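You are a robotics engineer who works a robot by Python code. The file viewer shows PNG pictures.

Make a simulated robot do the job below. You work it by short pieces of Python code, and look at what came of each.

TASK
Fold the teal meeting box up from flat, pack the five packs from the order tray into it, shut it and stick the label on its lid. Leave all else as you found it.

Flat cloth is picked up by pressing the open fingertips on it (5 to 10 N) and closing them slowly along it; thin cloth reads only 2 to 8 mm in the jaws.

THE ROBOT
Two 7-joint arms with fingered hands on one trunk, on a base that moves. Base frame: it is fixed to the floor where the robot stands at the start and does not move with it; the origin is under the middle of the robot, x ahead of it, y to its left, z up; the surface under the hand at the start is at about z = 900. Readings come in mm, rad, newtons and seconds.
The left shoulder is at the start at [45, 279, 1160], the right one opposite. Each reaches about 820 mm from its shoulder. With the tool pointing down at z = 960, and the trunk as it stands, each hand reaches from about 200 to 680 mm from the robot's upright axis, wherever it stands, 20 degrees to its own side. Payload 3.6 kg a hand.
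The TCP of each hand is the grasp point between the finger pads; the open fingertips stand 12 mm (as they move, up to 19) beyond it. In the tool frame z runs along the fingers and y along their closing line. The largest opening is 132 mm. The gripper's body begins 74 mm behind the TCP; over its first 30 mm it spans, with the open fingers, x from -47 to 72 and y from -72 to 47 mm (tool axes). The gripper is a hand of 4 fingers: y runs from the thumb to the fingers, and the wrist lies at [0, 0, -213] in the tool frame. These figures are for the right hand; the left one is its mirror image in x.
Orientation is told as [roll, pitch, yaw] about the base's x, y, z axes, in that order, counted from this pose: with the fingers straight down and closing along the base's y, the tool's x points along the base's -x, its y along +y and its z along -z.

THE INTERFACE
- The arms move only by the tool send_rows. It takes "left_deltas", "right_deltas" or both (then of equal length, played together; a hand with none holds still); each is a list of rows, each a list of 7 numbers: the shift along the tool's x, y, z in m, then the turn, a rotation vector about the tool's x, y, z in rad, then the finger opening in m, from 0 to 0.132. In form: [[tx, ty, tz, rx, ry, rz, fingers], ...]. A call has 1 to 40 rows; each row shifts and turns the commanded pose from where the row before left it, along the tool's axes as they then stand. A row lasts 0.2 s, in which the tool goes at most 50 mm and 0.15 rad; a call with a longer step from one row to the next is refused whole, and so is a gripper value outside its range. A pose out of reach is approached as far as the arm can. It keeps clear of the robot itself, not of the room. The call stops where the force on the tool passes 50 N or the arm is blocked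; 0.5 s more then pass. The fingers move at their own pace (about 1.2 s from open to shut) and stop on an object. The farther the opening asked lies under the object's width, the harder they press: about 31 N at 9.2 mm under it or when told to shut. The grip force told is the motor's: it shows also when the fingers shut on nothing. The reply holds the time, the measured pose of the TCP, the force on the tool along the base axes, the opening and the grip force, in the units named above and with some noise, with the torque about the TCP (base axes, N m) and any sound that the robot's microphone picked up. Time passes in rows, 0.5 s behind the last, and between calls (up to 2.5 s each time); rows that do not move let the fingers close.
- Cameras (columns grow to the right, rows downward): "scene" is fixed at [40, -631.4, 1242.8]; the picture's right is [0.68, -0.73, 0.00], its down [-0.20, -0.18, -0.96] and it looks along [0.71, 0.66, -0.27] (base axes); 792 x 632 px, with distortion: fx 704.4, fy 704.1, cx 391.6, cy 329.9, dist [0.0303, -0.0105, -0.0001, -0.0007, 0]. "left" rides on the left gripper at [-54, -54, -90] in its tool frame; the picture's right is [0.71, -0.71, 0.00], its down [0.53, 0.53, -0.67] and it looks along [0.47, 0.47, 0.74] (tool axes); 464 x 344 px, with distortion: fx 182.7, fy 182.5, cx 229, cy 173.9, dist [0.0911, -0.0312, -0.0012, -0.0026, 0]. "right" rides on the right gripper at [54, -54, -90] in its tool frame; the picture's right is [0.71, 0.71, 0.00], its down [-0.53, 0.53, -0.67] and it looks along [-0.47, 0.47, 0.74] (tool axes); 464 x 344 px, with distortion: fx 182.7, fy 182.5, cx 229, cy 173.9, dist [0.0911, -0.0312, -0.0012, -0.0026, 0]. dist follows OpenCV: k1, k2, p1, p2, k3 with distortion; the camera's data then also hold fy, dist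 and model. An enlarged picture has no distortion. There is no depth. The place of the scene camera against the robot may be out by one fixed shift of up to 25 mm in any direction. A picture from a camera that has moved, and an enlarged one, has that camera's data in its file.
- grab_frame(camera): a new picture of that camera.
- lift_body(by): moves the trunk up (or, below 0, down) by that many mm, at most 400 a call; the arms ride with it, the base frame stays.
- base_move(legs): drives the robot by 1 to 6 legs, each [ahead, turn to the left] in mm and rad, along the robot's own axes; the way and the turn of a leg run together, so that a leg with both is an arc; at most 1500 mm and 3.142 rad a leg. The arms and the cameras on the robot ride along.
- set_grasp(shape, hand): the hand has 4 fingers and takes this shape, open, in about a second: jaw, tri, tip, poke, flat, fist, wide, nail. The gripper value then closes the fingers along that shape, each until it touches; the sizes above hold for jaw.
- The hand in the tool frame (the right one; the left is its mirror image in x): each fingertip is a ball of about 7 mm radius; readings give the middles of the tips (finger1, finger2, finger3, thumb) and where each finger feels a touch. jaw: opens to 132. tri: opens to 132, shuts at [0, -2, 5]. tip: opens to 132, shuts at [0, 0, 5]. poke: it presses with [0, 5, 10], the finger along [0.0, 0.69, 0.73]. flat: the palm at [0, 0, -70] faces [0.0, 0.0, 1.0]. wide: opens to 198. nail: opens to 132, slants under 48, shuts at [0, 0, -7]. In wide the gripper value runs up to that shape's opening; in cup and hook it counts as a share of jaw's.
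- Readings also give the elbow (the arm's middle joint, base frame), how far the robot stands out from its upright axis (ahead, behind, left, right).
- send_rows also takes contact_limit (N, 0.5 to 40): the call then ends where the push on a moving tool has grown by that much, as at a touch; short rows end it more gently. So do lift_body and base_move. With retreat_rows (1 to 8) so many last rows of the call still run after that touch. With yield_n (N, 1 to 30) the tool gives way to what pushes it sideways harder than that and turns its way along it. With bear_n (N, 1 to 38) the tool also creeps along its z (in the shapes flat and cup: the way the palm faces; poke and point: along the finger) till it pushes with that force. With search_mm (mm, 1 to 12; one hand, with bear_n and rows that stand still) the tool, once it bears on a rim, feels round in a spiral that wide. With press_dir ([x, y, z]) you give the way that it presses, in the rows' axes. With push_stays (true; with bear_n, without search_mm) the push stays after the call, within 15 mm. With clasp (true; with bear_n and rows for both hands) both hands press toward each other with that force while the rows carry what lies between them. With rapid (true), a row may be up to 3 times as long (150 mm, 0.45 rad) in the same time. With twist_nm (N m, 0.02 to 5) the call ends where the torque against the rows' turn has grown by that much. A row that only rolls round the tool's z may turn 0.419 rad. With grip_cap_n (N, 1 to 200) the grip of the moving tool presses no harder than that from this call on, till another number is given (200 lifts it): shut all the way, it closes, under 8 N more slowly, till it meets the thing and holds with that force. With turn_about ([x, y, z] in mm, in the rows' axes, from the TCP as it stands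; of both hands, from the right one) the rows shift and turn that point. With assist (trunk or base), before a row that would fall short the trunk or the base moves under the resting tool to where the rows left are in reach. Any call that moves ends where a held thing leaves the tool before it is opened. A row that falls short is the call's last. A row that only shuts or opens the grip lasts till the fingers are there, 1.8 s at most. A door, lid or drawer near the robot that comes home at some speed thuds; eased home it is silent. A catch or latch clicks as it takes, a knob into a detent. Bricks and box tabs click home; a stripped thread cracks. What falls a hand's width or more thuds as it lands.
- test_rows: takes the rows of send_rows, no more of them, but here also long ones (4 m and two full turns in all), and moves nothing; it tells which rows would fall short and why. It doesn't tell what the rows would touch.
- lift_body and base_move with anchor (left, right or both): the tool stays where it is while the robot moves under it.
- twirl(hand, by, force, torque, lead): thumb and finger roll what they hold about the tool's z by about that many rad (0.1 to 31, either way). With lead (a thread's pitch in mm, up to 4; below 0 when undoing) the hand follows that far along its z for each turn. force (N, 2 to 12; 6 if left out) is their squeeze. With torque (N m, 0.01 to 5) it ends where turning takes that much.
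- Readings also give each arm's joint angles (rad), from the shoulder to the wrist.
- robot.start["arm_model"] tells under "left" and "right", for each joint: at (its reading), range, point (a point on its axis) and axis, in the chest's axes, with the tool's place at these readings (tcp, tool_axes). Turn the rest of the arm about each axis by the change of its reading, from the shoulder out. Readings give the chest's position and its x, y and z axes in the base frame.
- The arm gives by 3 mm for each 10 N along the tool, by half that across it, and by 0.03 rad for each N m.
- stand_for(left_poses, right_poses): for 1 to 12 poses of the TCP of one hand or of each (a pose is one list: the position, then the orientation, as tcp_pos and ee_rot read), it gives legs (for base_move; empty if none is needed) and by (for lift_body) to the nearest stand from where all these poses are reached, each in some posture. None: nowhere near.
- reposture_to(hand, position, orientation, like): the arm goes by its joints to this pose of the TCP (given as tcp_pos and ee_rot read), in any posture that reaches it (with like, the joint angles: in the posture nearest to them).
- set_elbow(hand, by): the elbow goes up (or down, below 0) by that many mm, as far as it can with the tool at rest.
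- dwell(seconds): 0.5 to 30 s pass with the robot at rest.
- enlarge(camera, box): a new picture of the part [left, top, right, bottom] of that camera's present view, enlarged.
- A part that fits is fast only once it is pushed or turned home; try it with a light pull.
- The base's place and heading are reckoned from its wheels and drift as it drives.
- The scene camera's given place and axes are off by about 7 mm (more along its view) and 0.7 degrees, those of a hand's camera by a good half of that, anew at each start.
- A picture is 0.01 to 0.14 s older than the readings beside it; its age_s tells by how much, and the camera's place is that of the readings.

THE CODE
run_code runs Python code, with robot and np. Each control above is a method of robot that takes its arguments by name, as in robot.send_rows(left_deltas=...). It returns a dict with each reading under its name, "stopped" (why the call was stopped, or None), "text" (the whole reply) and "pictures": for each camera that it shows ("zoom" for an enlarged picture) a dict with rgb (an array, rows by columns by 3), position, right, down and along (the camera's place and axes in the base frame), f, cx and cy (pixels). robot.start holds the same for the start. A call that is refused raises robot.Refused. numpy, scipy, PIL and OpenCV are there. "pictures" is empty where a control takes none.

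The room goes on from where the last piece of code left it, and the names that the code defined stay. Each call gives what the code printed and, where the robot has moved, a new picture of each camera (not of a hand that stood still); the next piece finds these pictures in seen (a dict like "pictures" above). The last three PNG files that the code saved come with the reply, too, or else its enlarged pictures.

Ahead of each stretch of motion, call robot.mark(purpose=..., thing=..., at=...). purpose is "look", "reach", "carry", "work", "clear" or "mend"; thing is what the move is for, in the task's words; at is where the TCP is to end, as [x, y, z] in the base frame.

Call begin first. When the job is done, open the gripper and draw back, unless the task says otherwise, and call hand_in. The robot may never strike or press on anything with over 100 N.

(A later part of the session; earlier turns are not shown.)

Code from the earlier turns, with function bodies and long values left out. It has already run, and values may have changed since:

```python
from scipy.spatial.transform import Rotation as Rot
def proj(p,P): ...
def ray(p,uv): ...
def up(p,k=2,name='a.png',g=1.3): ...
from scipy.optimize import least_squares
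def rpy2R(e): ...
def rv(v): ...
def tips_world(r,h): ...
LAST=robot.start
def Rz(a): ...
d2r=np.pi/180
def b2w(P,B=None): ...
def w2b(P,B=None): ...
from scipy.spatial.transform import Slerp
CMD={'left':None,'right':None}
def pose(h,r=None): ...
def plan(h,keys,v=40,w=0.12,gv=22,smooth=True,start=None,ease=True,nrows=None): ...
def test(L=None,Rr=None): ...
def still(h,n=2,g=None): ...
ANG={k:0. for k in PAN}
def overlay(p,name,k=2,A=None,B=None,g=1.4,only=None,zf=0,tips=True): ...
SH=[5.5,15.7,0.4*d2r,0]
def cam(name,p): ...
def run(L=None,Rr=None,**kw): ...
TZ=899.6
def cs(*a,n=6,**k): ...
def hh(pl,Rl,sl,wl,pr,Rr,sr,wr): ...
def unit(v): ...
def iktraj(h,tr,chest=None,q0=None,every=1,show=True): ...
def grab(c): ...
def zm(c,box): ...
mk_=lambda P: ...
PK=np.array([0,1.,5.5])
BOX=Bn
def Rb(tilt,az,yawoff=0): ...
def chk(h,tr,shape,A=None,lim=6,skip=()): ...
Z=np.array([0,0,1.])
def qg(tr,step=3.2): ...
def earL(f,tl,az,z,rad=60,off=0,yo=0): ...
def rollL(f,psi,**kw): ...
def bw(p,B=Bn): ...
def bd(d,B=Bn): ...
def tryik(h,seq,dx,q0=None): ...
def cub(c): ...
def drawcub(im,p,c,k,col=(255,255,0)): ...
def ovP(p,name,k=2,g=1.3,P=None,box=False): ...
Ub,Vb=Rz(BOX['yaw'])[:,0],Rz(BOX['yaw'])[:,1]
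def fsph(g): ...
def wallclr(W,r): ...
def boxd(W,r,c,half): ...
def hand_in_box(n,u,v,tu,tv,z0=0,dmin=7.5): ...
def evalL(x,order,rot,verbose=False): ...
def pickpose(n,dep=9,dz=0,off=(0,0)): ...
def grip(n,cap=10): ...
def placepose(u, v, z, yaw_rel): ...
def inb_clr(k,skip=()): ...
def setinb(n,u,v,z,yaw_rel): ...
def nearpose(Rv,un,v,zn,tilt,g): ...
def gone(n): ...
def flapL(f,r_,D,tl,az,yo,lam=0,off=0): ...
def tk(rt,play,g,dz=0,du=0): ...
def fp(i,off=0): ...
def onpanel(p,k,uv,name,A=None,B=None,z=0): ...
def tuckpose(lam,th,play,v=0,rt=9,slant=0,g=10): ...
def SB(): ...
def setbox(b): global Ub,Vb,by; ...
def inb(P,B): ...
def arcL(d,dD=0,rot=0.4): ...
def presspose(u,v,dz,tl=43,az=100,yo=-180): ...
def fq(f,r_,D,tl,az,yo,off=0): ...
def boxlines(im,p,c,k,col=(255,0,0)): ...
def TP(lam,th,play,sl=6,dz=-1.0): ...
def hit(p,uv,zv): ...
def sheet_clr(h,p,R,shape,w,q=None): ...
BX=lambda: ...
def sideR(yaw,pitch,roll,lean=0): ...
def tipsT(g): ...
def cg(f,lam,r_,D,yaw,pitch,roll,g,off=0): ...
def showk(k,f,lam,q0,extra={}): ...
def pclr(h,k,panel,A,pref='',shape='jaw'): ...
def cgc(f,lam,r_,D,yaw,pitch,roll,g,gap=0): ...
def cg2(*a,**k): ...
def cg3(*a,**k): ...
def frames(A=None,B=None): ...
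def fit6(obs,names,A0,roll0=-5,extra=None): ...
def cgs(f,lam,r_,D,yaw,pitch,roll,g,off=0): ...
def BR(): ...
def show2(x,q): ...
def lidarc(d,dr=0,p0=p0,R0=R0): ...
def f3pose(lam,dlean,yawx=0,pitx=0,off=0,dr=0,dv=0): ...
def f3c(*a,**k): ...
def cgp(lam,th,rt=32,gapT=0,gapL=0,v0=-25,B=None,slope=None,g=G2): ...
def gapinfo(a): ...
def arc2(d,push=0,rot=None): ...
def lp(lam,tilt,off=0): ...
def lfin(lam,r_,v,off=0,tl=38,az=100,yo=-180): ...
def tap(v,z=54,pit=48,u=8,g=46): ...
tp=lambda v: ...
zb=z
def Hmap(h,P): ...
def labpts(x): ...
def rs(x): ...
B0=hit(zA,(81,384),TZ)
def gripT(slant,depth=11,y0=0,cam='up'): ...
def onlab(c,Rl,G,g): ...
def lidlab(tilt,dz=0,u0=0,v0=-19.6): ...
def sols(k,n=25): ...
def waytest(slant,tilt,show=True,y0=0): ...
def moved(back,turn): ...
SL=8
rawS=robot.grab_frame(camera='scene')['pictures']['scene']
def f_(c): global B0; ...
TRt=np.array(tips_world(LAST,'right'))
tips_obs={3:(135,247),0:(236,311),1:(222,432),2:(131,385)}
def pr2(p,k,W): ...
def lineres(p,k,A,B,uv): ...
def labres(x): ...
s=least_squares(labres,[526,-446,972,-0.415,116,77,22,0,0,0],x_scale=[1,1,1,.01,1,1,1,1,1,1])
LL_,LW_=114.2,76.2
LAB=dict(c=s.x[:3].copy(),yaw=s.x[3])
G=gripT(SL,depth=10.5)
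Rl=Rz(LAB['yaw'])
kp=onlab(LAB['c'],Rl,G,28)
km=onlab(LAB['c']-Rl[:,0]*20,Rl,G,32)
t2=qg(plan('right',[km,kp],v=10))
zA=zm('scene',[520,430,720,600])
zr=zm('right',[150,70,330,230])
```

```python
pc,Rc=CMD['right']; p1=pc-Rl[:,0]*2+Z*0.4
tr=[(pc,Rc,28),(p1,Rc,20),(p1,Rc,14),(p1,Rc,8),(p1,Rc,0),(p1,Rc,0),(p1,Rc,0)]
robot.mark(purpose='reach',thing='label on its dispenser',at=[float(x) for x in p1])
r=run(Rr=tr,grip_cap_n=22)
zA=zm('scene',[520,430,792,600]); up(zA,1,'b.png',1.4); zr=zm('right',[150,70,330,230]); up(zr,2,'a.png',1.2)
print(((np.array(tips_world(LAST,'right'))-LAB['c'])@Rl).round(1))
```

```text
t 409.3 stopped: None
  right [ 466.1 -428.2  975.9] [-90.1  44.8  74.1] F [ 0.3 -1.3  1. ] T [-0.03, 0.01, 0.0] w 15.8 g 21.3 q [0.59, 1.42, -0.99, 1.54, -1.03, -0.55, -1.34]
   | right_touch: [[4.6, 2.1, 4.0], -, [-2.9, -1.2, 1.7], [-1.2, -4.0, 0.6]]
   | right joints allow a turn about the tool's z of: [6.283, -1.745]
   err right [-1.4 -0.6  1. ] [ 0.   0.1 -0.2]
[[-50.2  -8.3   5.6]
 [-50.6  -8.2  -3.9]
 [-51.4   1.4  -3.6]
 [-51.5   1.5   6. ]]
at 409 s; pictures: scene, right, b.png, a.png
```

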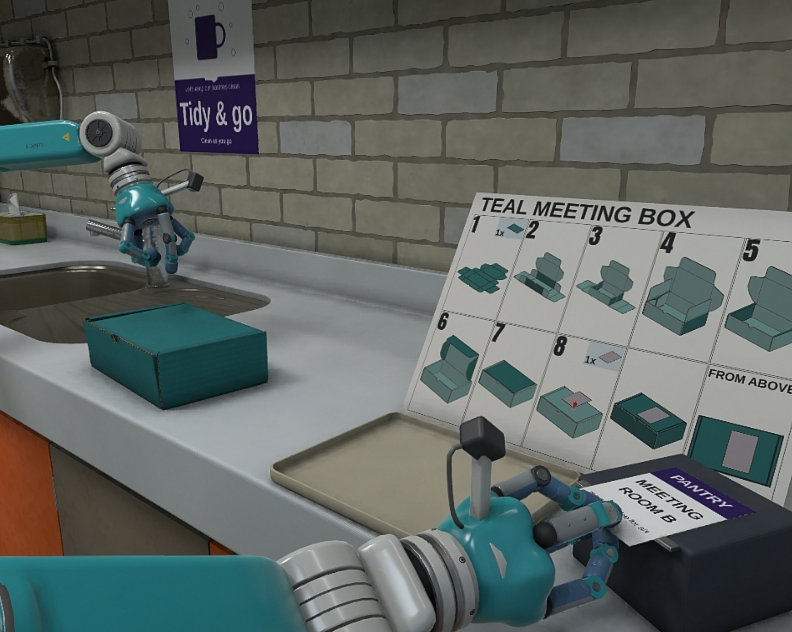

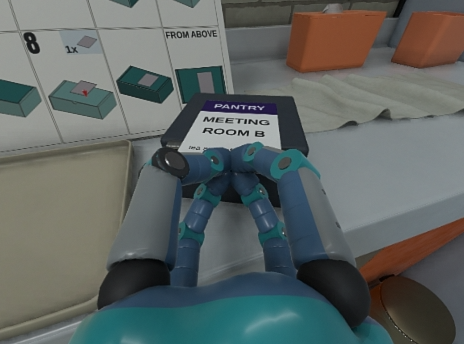

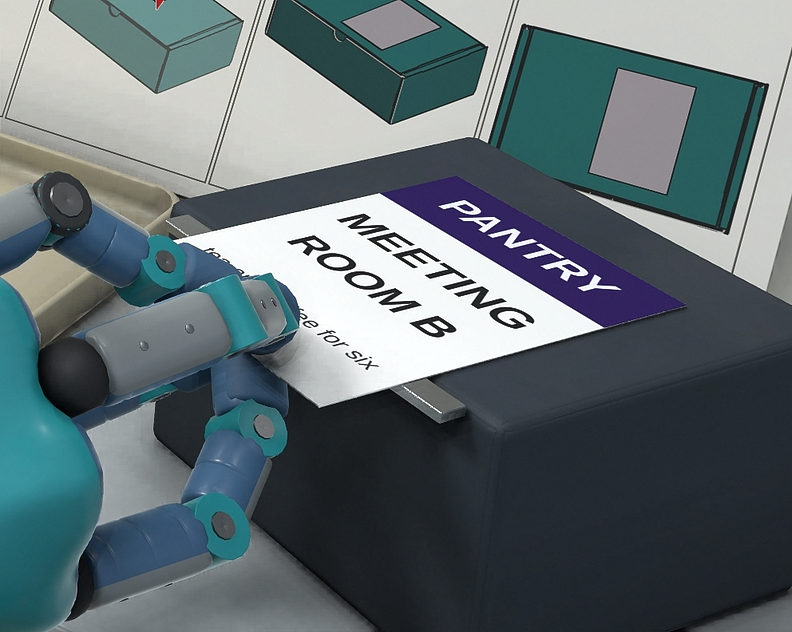

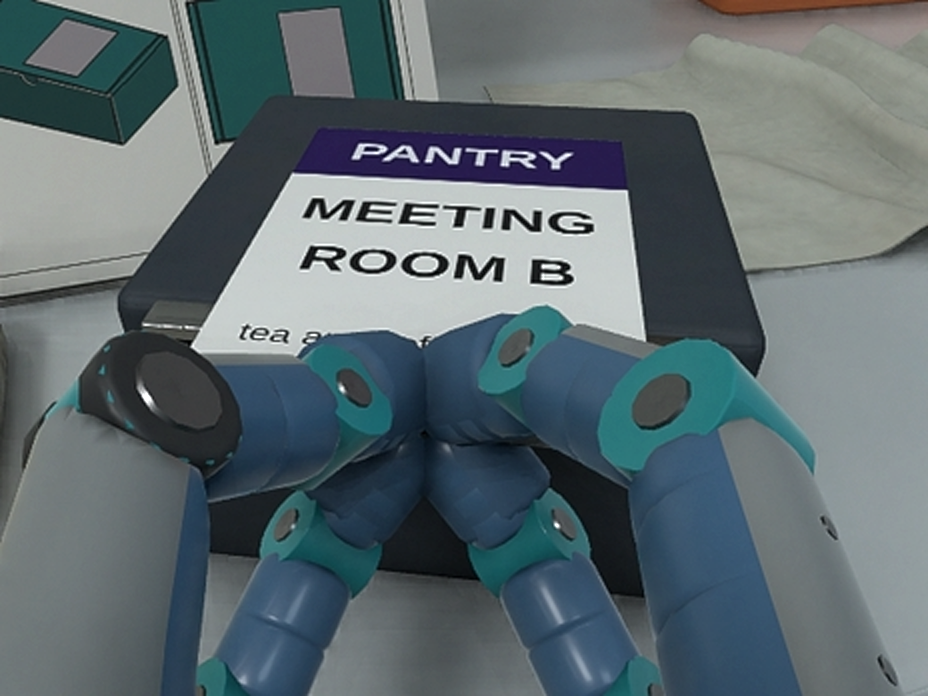

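```python
pc,Rc=CMD['right']
tr=plan('right',[(pc-Rl[:,0]*8+Z*6,Rc,0),(pc-Rl[:,0]*24+Z*26,Rc,0)],v=4)
robot.mark(purpose='carry',thing='label',at=[float(x) for x in onlab(*lidlab(19),G,0)[0]])
r=run(Rr=tr,contact_limit=14)
zA=zm('scene',[480,380,792,600]); up(zA,1,'b.png',1.4); zr=zm('right',[150,70,330,230]); up(zr,2,'a.png',1.2)
```

```text
t 411.6 stopped: None
  right [ 441.7 -416.9  999.7] [-90.   44.7  74.3] F [-0.3 -0.1 -0.9] T [0.03, -0.01, 0.04] w 14.8 g 15.9 q [0.56, 1.54, -0.98, 1.69, -0.93, -0.59, -1.38]
   | right_touch: [[3.9, 2.1, 4.3], [1.2, 2.8, 3.3], -, [-0.6, -3.4, 2.2]]
   | right joints allow a turn about the tool's z of: [6.283, -1.745]
   err right [-2.3  1.4 -2. ] [0.1 0.  0.1]
at 412 s; pictures: scene, right, b.png, a.png
```

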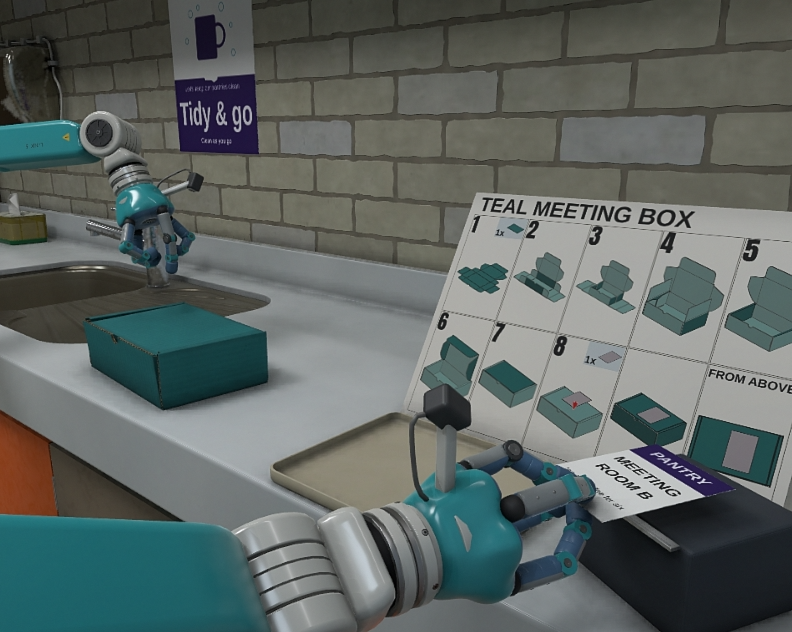

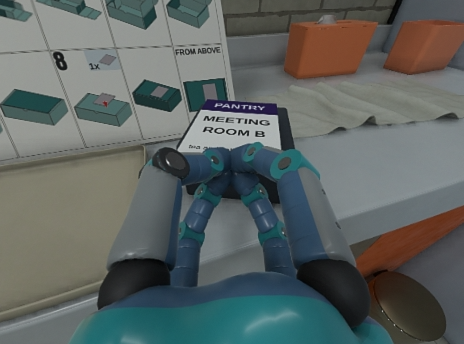

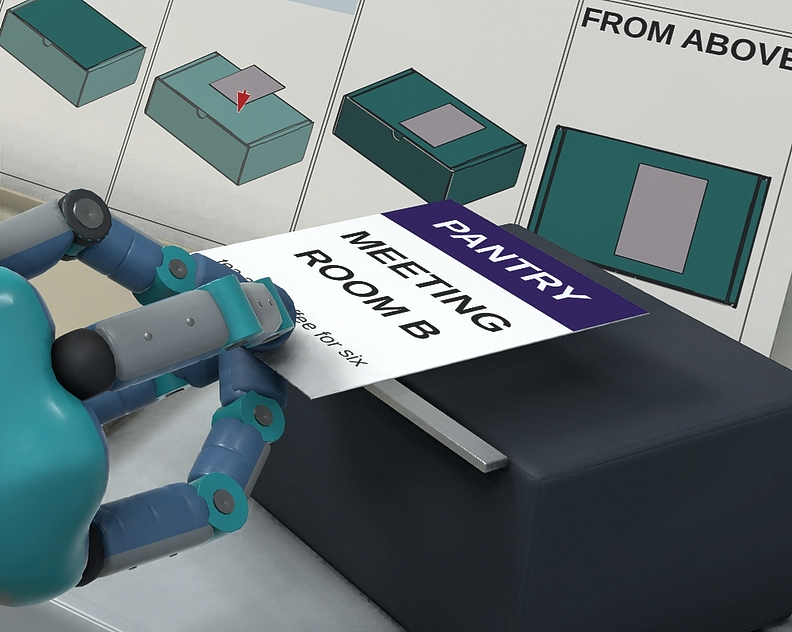

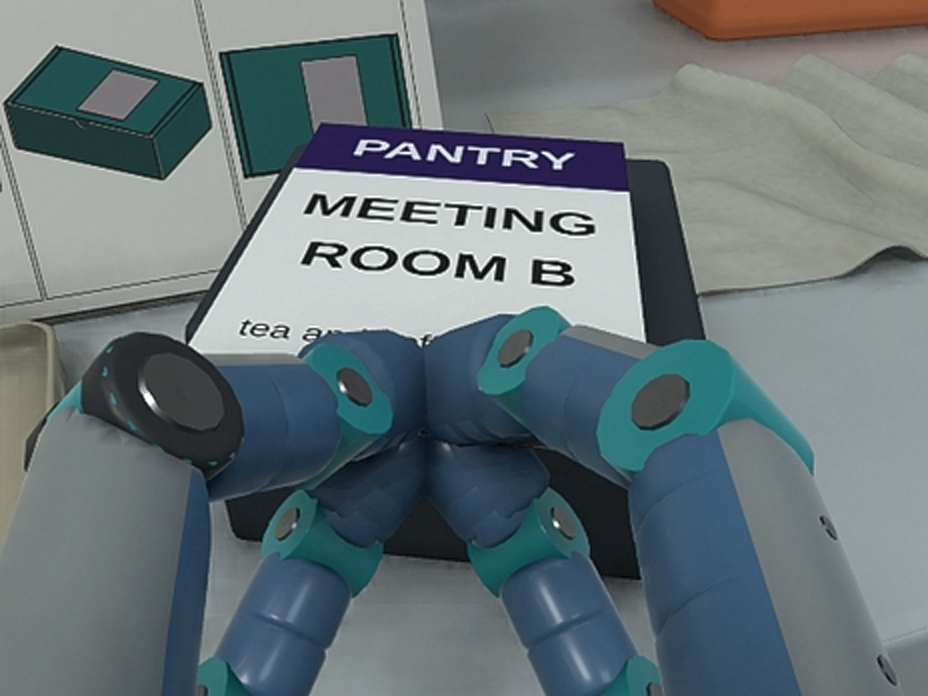

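```python
pm,Rm=pose('right')
Rpick=rpy2R(np.radians([-90.1,44.8,74.1])); ppick=np.array([466.1,-428.2,975.9])
G=((ppick-LAB['c'])@Rl,Rl.T@Rpick); print(G[0])
z=zm('scene',[75,285,285,425]); overlay(z,'a.png',k=1,A={'lid':90},B=SB(),only=('base','oR','sR','front','lid')); up(z,1,'b.png',1.6)
pl=grab('left'); up(pl,2,'c.png',1.7)
```

```text
[-51.9  -3.3   1. ]
at 412 s; pictures: a.png, b.png, c.png
```

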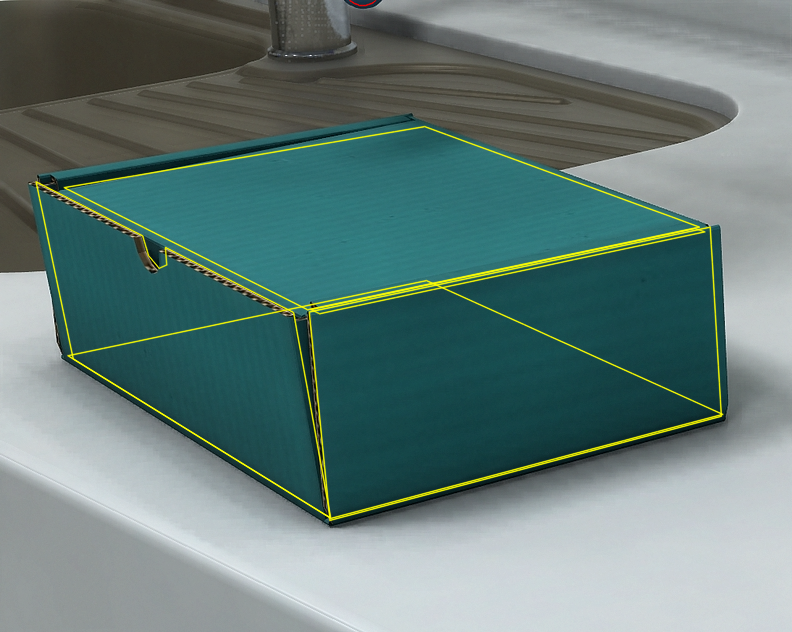

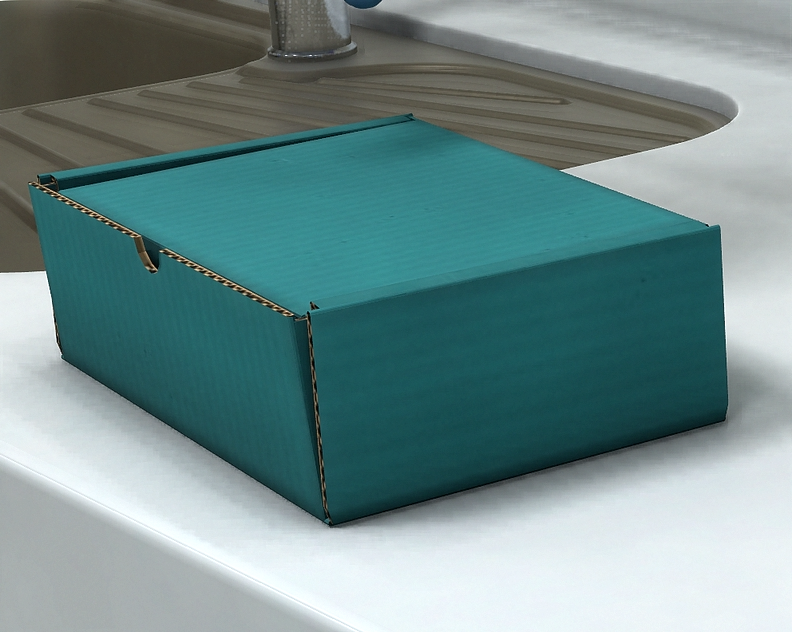

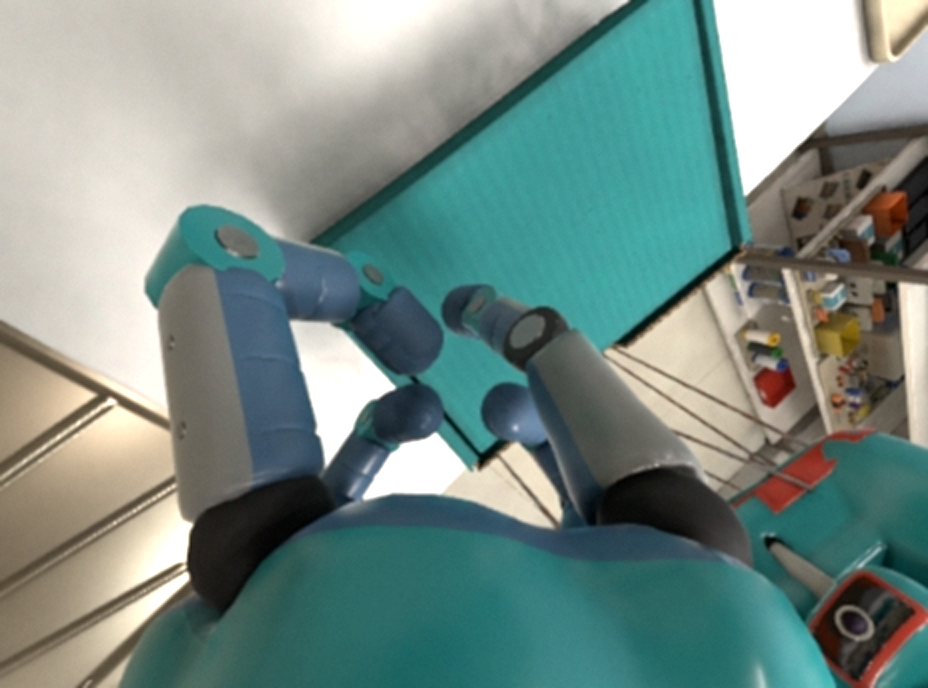

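```python
ANG.update(lid=90.7,tuck=90,front=85.5)
for tl in (17,19,21):
    k=onlab(*lidlab(tl),G,0); print(tl,cs('right',k[0],k[1],'jaw',0,lim=20,n=3),'|',cs('right',k[0],k[1],'jaw',16,lim=20,n=3))
TI=19; kq=onlab(*lidlab(TI,dz=12),G,0)
sl=Slerp([0,1],Rot.from_matrix([Rm,kq[1]]))
W=[(np.array([440,-330,1030.]),sl([0.15]).as_matrix()[0],0),(np.array([465,-20,1055.]),sl([0.65]).as_matrix()[0],0),(kq[0]+Z*14-Vb*55,kq[1],0),kq]
t3=plan('right',W,v=38,w=0.12); print(len(t3)); chk('right',t3,'jaw',lim=15); iktraj('right',t3,every=4); t=test(Rr=t3)
print(hh(*pose('left'),'poke',0,kq[0],kq[1],'jaw',0))
if 'every row is in reach' in t['text']:
    r=run(Rr=t3)
    pr=grab('right'); up(pr,2,'a.png',1.3); pl=grab('left'); up(pl,2,'c.png',1.4); z=zm('scene',[45,240,285,425]); up(z,1,'b.png',1.4)
```

```text
17 f2.M-front:7 f2.P-front:9 f2.M-lid:9 | f2.M-front:3 f2.M-lid:5 f2.P-front:6
19 f2.M-front:12 f2.M-lid:14 f2.P-front:14 | f2.M-front:8 f2.M-lid:9 f2.D-lid:10
21 f2.M-front:17 f2.M-lid:18 f2.P-front:19 | f2.M-front:13 f2.M-lid:13 f2.D-lid:14
20
rows 19 
0 [0.56, 1.53, -0.98, 1.68, -0.95, -0.59, -1.37] el [ -20. -351. 1133.] err 0 0.00
4 [0.72, 1.6, -1.05, 2.1, -0.46, -0.75, -1.85] el [ -14. -350. 1162.] err 0 0.00
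8 [0.96, 1.35, -1.12, 2.34, -0.11, -1.09, -2.25] el [  63. -337. 1133.] err 0 0.00
12 [1.16, 0.9, -1.17, 2.32, 0.04, -1.45, -2.4] el [ 184. -264. 1097.] err 0 0.00
16 [1.3, 0.45, -1.22, 2.07, 0.09, -1.59, -2.42] el [ 263. -141. 1081.] err 0 0.00
19 [1.35, 0.17, -1.27, 1.81, 0.07, -1.59, -2.4] el [ 279.  -55. 1074.] err 0 0.00
every row is in reach
right fingertips at the last pose, as now bent (base frame): [[496.0, 244.0, 1025.0], [492.0, 244.0, 1016.0], [491.0, 254.0, 1017.0], [494.0, 254.0, 1025.0]]
(81, 'f3.M', 'th.M')
t 415.9 stopped: None
  right [ 494.   249.8 1023. ] [-65.   39.4 111. ] F [-0.4 -0.9  0.3] T [-0.02, 0.02, 0.01] w 14.6 g 15.5 q [1.36, 0.17, -1.28, 1.79, 0.07, -1.57, -2.38]
   | right_touch: [[3.3, 0.3, 3.3], -, -, [-0.8, -4.5, 2.5]]
   | right joints allow a turn about the tool's z of: [1.745, -1.396]
   err right [ 4.2  0.3 -0.6] [-0.2  0.3  0.2]
at 416 s; pictures: scene, right, a.png, c.png, b.png
```

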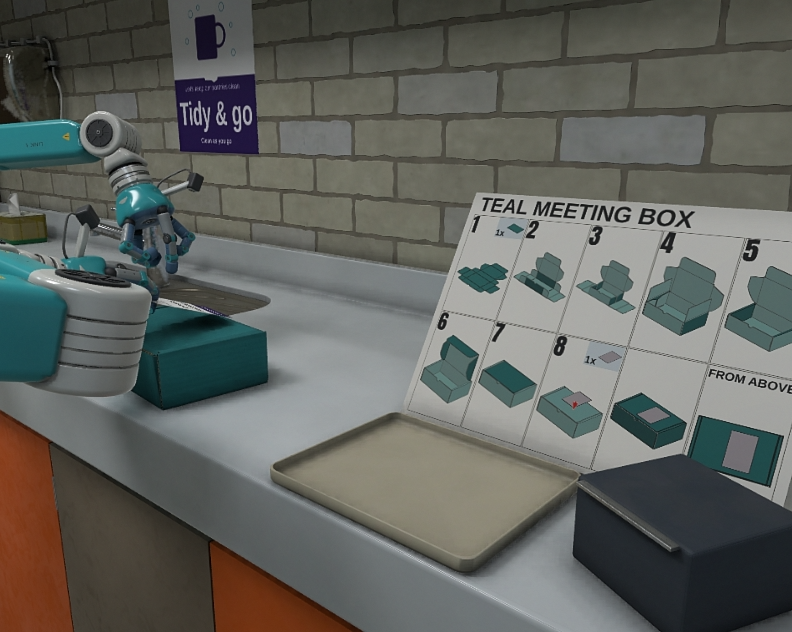

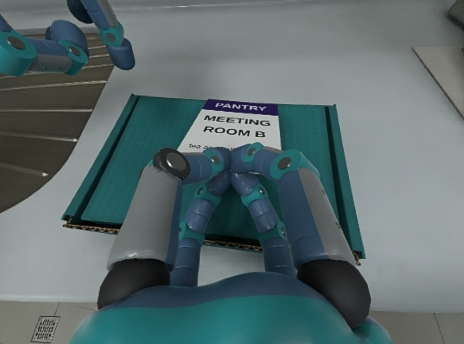

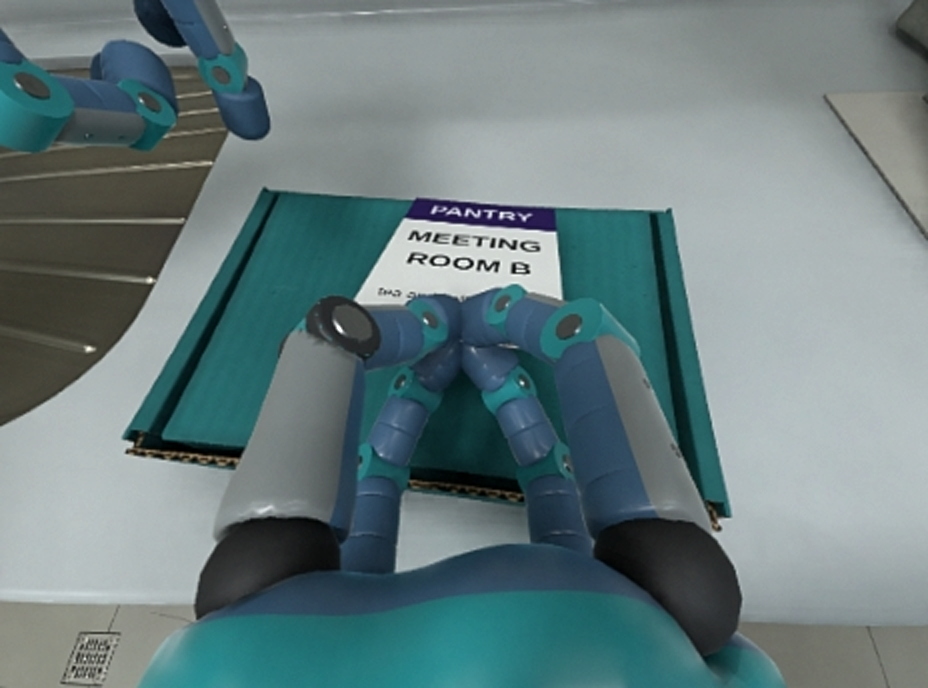

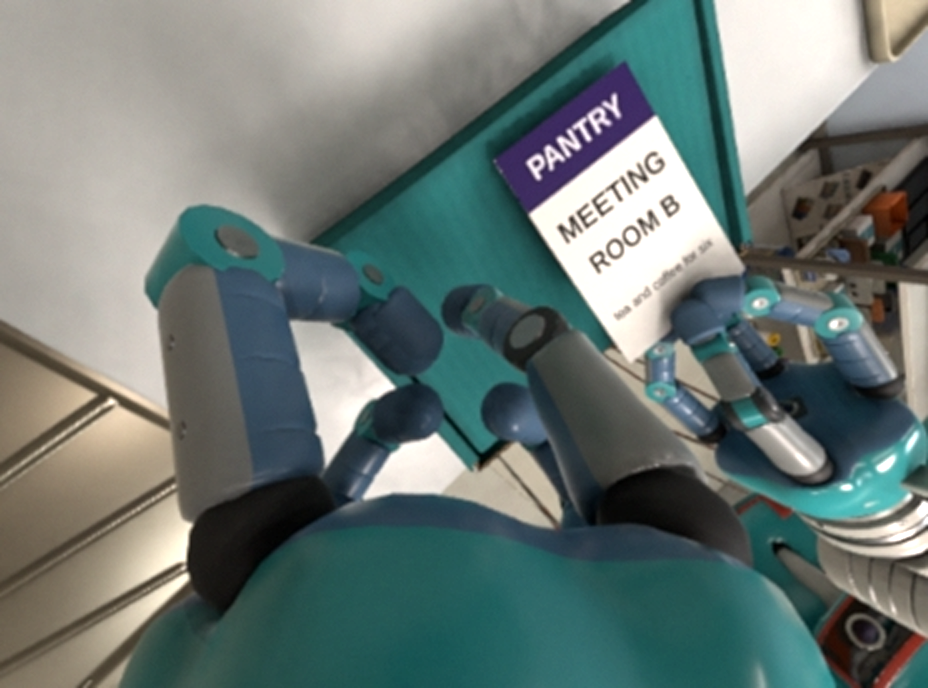

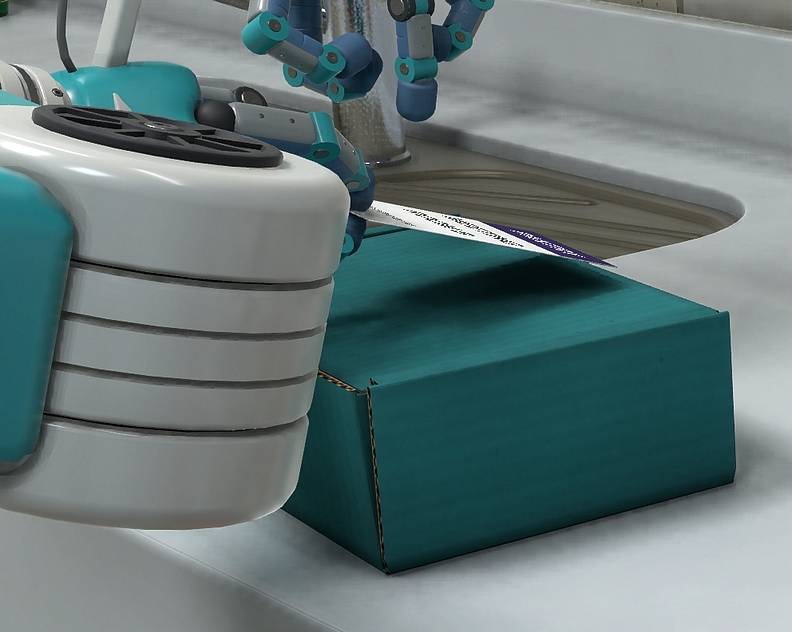

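```python
zl=zm('left',[215,0,405,245]); up(zl,2,'c.png',1.5)
zr=zm('right',[50,80,380,275]); up(zr,2,'a.png',1.5)
z=zm('scene',[130,280,285,415]); up(z,1,'b.png',1.5)
```

```text
at 416 s; pictures: c.png, a.png, b.png
```

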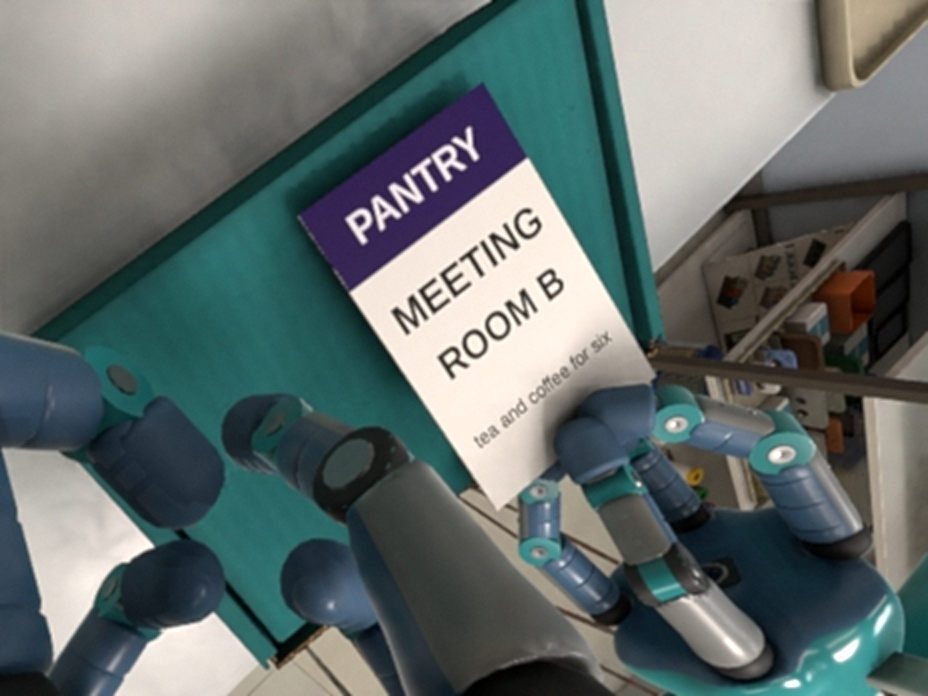

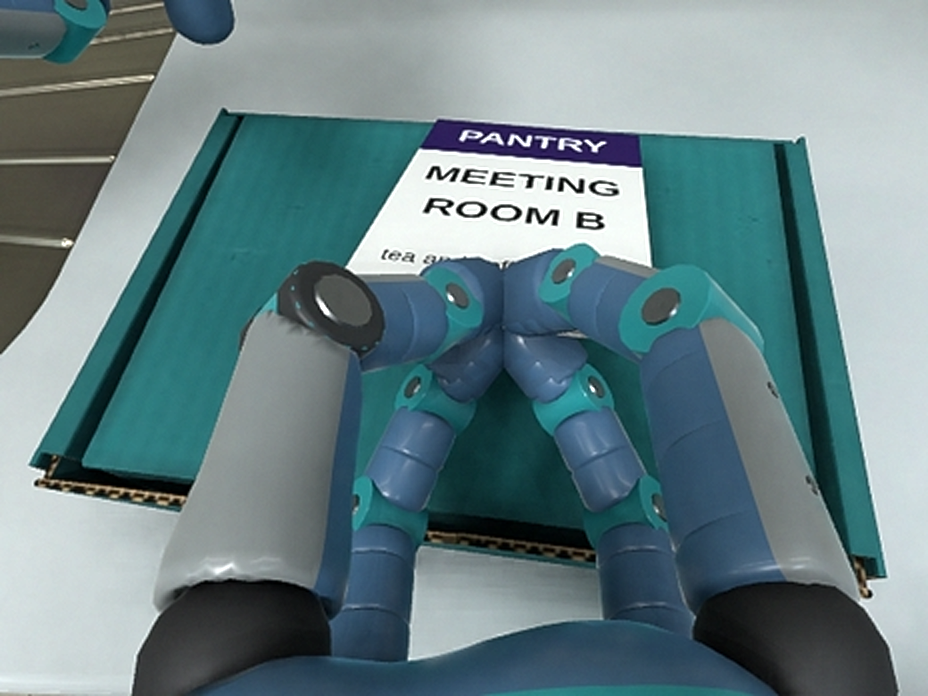

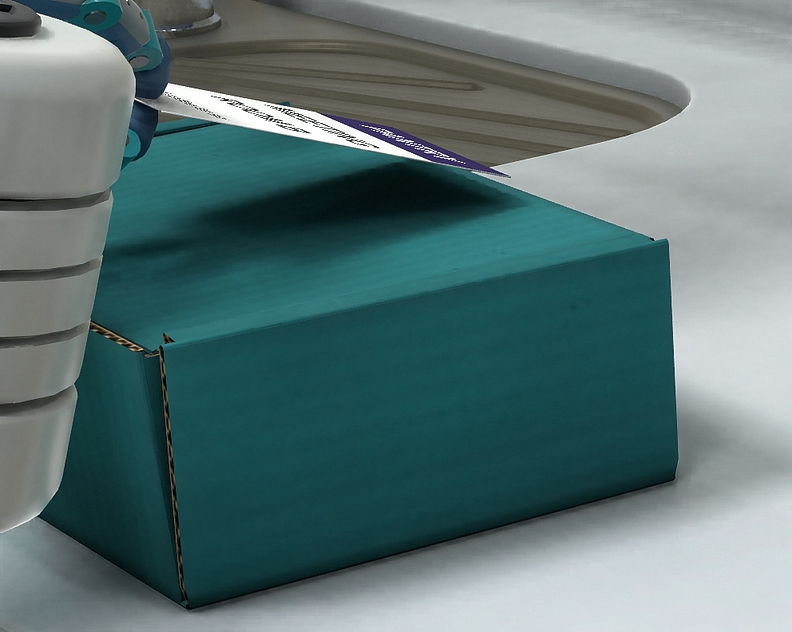

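```python
def relfit(items,x0):
    # items: list of (pic,k,[(boxpt,uv)],[(labpt,uv)],[(boxA,boxB,uv)])
    def rs(x):
        c=x[:3]; Rl_=Rz(x[5]*d2r)@rv(np.array([0,x[4],0])*d2r)@rv(np.array([x[3],0,0])*d2r); o=[]
        for i,(p,k,bp,lp_,bl) in enumerate(items):
            d=x[6+4*i:10+4*i]; B=dict(c=BOX['c']+d[:3],yaw=BOX['yaw']+d[3]*d2r); sc=np.linalg.norm(BOX['c']+70*Z-p['position'])/p['f']/k
            o+=[(pr2(p,k,b2w(P,B))-uv)*sc for P,uv in bp]
            o+=[(pr2(p,k,b2w(c+Rl_@np.array([P[0],P[1],0]),B))-uv)*sc for P,uv in lp_]
            o+=[[lineres(p,k,b2w(A_,B),b2w(B_,B),uv)*sc] for A_,B_,uv in bl]
            o.append(d/[8,8,5,3])
        return np.concatenate(o)
    s=least_squares(rs,list(x0)+[0]*(4*len(items))); print('label c',s.x[:3].round(1),'roll pitch yaw',s.x[3:6].round(1),'cam offs',s.x[6:].reshape(-1,4).round(1).tolist()); print('res',rs(s.x).round(1))
    Rl_=Rz(s.x[5]*d2r)@rv(np.array([0,s.x[4],0])*d2r)@rv(np.array([s.x[3],0,0])*d2r); return s.x[:3],Rl_,s.x[6:].reshape(-1,4)
h_,w_=LL_/2,LW_/2; bd=27.6; WT=72.3; VO=118.6
items=[(zr,2,[((76.9,VO,WT),(221,109)),((76.9,-VO,WT),(804,138)),((-76.9,VO,WT),(29,464)),((-76.9,-VO,WT),(886,577))],[((h_,w_),(439,120)),((h_,-w_),(640,135)),((h_-bd,w_),(421,149)),((h_-bd,-w_),(643,167))],[]),
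(zl,2,[((-76.9,-VO,WT),(665,339)),((-76.9,VO,WT),(266,669))],[((h_,w_),(299,215)),((h_,-w_),(483,83)),((-h_,w_),(497,510)),((-h_,-w_),(655,375)),((h_-bd,w_),(349,292)),((h_-bd,-w_),(528,157))],[((76.9,-VO,WT),(-76.9,-VO,WT),(603,2)),((78.4,100,71),(78.4,-100,71),(75,335)),((78.4,100,71),(78.4,-100,71),(490,27))]),
(z,1,[((76.9,-VO,WT),(668,240)),((-76.9,-VO,WT),(162,347)),((77.5,-119,-3),(675,481)),((-77.5,-118.5,-3),(189,609))],[((h_,-w_),(511,177)),((h_,w_),(388,125)),((h_-bd,w_),(321,114))],[])]
cL,RL,offs=relfit(items,[5,-20,103,0,19,0])
print('far edge',cL+RL@[h_,w_,0],cL+RL@[h_,-w_,0],'near',cL+RL@[-h_,0,0])
pm,Rm=pose('right'); Rg=Rm@G[1].T; cg_=pm-Rg@G[0]; print('by grip',w2b(cg_+Rg@[h_,w_,0]),w2b(cg_+Rg@[h_,-w_,0]))
```

```text
label c [ 13.2 -17.  100.5] roll pitch yaw [ 1.1 19.5 -0.6] cam offs [[-3.1, -4.6, 3.5, -0.4], [-4.9, -1.0, 1.4, -0.3], [-4.3, -6.5, 2.7, 0.6]]
res [ 0.3  0.7 -0.   1.1 -0.   0.4 -0.2 -0.1  0.  -0.6 -0.1 -0.4 -0.1 -0.6
  0.1 -0.3 -0.4 -0.6  0.7 -0.1 -0.4  0.8  2.2  0.1  0.   0.6 -0.1  0.1
 -0.1 -0.3  0.1  0.2  0.6  0.3 -0.2  0.9 -0.   1.8  1.1 -0.6 -0.1  0.3
 -0.1 -2.3 -0.7  1.1 -0.8  0.  -0.5 -0.5  0.9  1.3  0.1  1.7  1.2 -1.4
 -0.2 -0.5 -0.8  0.5  0.2]
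far edge [67.6 20.5 82.1] [ 66.3 -55.7  80.7] near [-40.6 -16.5 119.6]
by grip [61.  19.3 83.4] [ 61.2 -56.9  83.6]
at 416 s; pictures: none, as the robot has not moved
```

```python
pc,Rc=CMD['right']; k1=(pc-8*Ub-3*Vb-5*Z,Rc,0); k2=(pc-8.3*Ub-3*Vb-12.5*Z,Rc,0)
BL_=dict(c=BOX['c']+np.r_[offs[1][:2],0],yaw=BOX['yaw'])
Rp=Rb(20,100,-180)
def pin(u,v,z): return (b2w((u,v,z),BL_)-Rp@PK,Rp,0)
kP=pin(45,-19.6,72.3+4.2+7.4+7)
tL=plan('left',[pin(45,10,116),kP],v=20,nrows=9); tR=plan('right',[k1,k2],v=4,nrows=9)
print(hh(kP[0],kP[1],'poke',0,k2[0],k2[1],'jaw',16),cs('left',*pin(45,-19.6,79.5)[:2],'poke',0,lim=15)); test(L=tL,Rr=tR)
robot.mark(purpose='carry',thing='label',at=[float(x) for x in k2[0]])
r=run(L=tL,Rr=tR)
zl=zm('left',[170,30,420,300]); up(zl,2,'c.png',1.5)
zr=zm('right',[50,80,380,275]); up(zr,2,'a.png',1.5)
z=zm('scene',[130,280,285,415]); up(z,1,'b.png',1.5)
```

```text
(13, 'f3.M', 'th.tip') th.tip-lid:-0 th.D-lid:4 f2.D-lid:10 f2.M-lid:11
every row is in reach
left fingertips at the last pose, as now bent (base frame): [[592.0, 258.0, 1023.0], [572.0, 275.0, 1016.0], [555.0, 254.0, 1023.0], [575.0, 246.0, 993.0]]
right fingertips at the last pose, as now bent (base frame): [[486.0, 242.0, 1012.0], [483.0, 242.0, 1003.0], [483.0, 251.0, 1004.0], [487.0, 252.0, 1012.0]]
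t 418.2 stopped: None
  left [575.7 246.9 995.8] [-20.   -0.1   6. ] F [ 0.9  0.5 -0.4] T [0.02, -0.02, 0.0] w 0.0 g 0.1 q [1.53, 0.81, -1.28, 1.35, -1.35, 1.26, -0.41]
  right [ 483.9  247.7 1010.5] [-65.1  39.4 111. ] F [-0.2  0.7  0.7] T [-0.05, 0.02, -0.01] w 13.9 g 15.6 q [1.33, 0.17, -1.31, 1.82, 0.04, -1.59, -2.36]
   | right_touch: [[4.8, 1.9, 4.3], [1.1, 4.0, 1.9], [-2.6, -0.6, 1.0], [-1.4, -4.5, 1.6]]
   | left joints allow a turn about the tool's z of: [2.618, -3.491]
   | right joints allow a turn about the tool's z of: [1.745, -1.396]
   err left [ 0.3  0.5 -3.1] [ 0.  -0.1  0. ]
   err right [-1.6  0.3  0. ] [ 0.  -0.1  0.1]
at 418 s; pictures: scene, right, left, c.png, a.png, b.png
```

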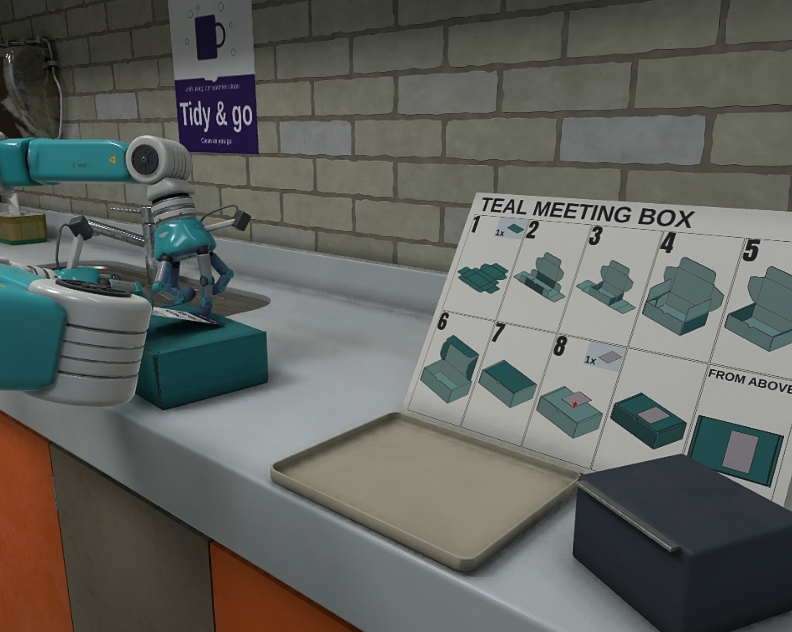

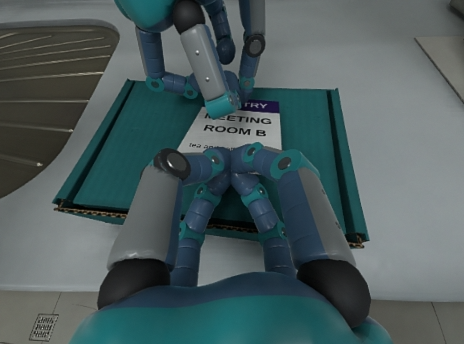

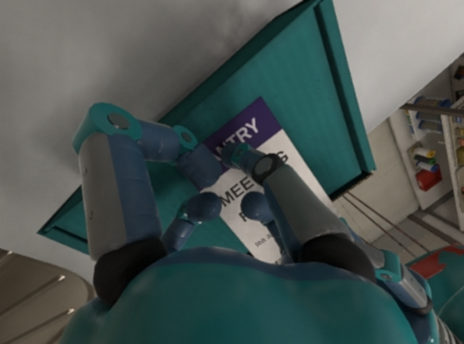

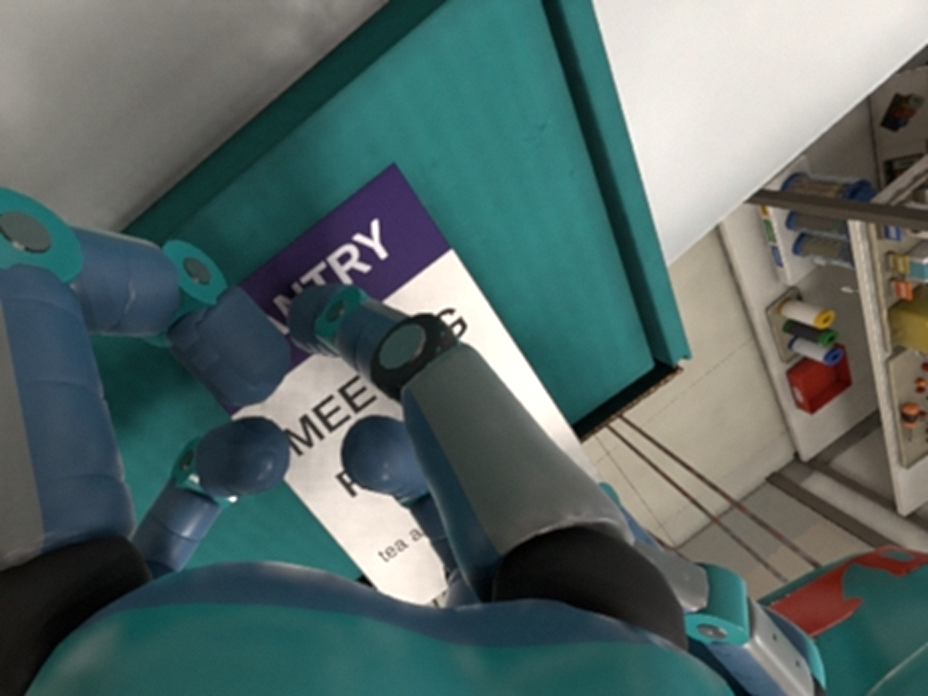

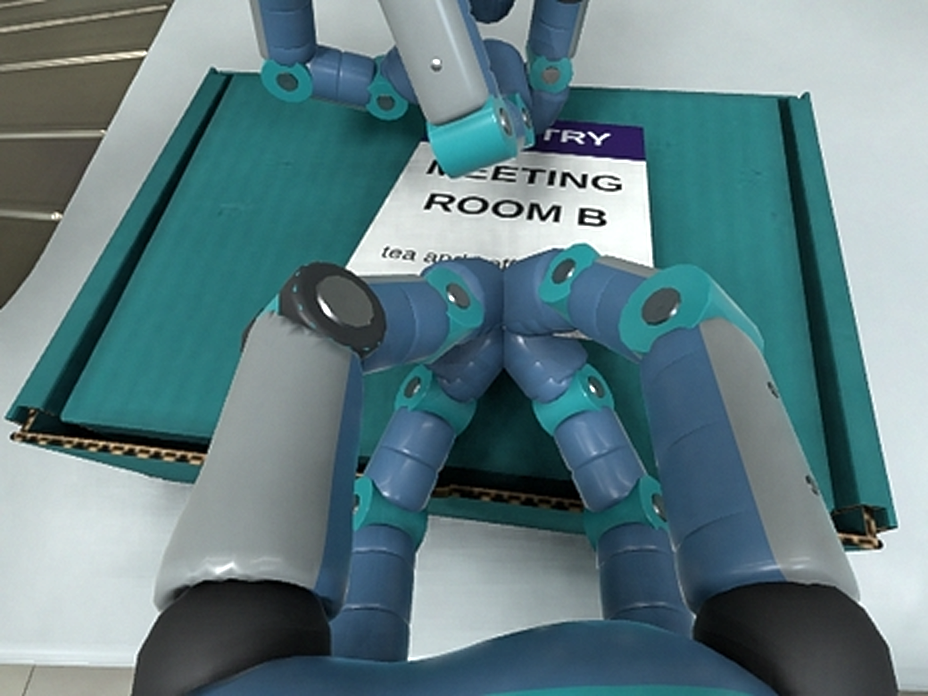

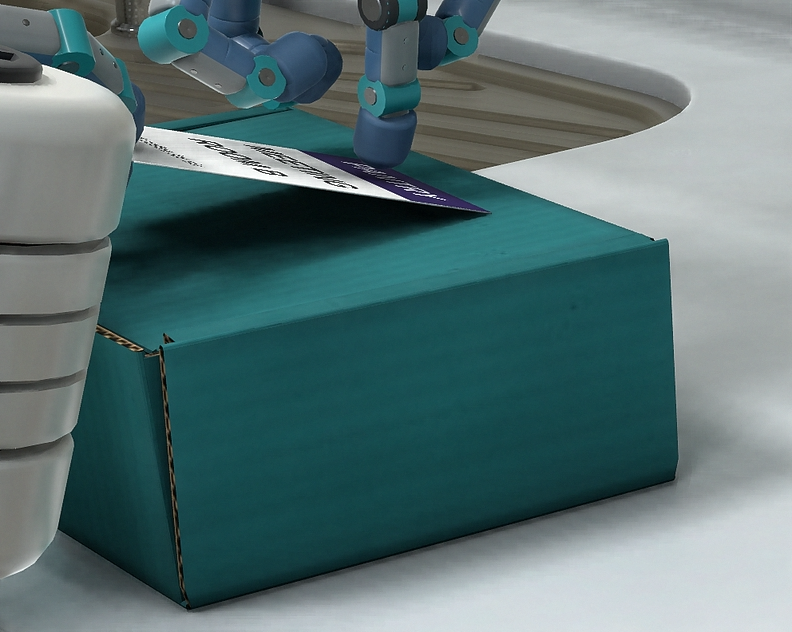

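```python
items=[(zr,2,[((76.9,VO,WT),(212,68)),((76.9,-VO,WT),(808,92)),((-76.9,VO,WT),(6,418)),((-76.9,-VO,WT),(897,528))],[((h_,-w_),(643,127)),((h_-bd,-w_),(646,160))],[]),
(zl,2,[((-76.9,-VO,WT),(691,358))],[((h_,-w_),(394,163)),((h_-bd,-w_),(452,249)),((h_-bd,w_),(232,416))],[((76.9,-VO,WT),(-76.9,-VO,WT),(593,2)),((78.4,100,71),(78.4,-100,71),(190,228)),((78.4,100,71),(78.4,-100,71),(445,2))]),
(z,1,[((76.9,-VO,WT),(668,240)),((-76.9,-VO,WT),(162,347)),((77.5,-119,-3),(675,481)),((-77.5,-118.5,-3),(189,609))],[((h_,-w_),(490,212)),((h_-bd,w_),(297,150)),((h_-bd,-w_),(408,202))],[])]
cL,RL,offs=relfit(items,[3,-20,90,0,19,0])
print('far edge',cL+RL@[h_,w_,0],cL+RL@[h_,-w_,0],'near',cL+RL@[-h_,0,0])
print(w2b(np.array(tips_world(LAST,'left'))[3]-np.r_[offs[1][:2],0]))
```

```text
label c [  3.4 -18.   89.7] roll pitch yaw [ 1.1 17.6 -1.9] cam offs [[-4.2, -3.9, 3.9, -0.5], [-4.7, -3.4, 2.6, 0.0], [-3.5, -5.7, 2.2, 0.5]]
res [-0.1  0.3  0.8  1.1 -0.1 -0.3  0.4 -0.6 -0.2 -0.3 -0.8  0.2 -0.5 -0.5
  0.8 -0.2  0.5 -0.5  0.5  0.4 -0.   0.7  0.4 -0.  -0.6  1.5 -0.3 -0.6
 -0.4  0.5  0.  -2.3 -0.4  1.  -0.6  0.  -0.2 -0.6  1.   0.7  0.5  0.2
 -0.   0.9 -0.2 -0.4 -0.7  0.4  0.2]
far edge [59.3 18.2 73.1] [ 56.3 -57.9  71.8] near [-51.  -16.2 107. ]
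[ 44.4 -16.9  89.1]
at 418 s; pictures: none, as the robot has not moved
```

```python
robot.mark(purpose='work',thing='pin the label on the lid',at=[float(x) for x in pose('left')[0]-5*Z])
pdir=(pose('left')[1].T@np.array([0,0,-1.])).tolist()
r=run(L=still('left',5),bear_n=2,press_dir=pdir,push_stays=True); print(LAST['right_contact_force'])
z=zm('scene',[130,280,285,415]); up(z,1,'b.png',1.5)
```

```text
t 419.7 stopped: None
  left [576.1 248.1 994.7] [-20.   -0.1   6. ] F [-0.3 -0.2  1. ] T [-0.04, 0.02, 0.03] w 0.0 g 0.0 q [1.52, 0.81, -1.28, 1.36, -1.36, 1.25, -0.41]
   | left_touch: [-, -, -, [4.4, 1.3, 13.2]]
   | right_touch: [[4.5, 2.4, 4.7], [2.0, 2.9, 3.5], [-3.3, -1.4, 3.4], [-1.5, -2.8, 0.7]]
   | left joints allow a turn about the tool's z of: [2.618, -3.491]
   err left [ 0.4  1.2 -1.1] [0. 0. 0.]
[0.0, -0.1, 1.0]
at 420 s; pictures: scene, left, b.png
```

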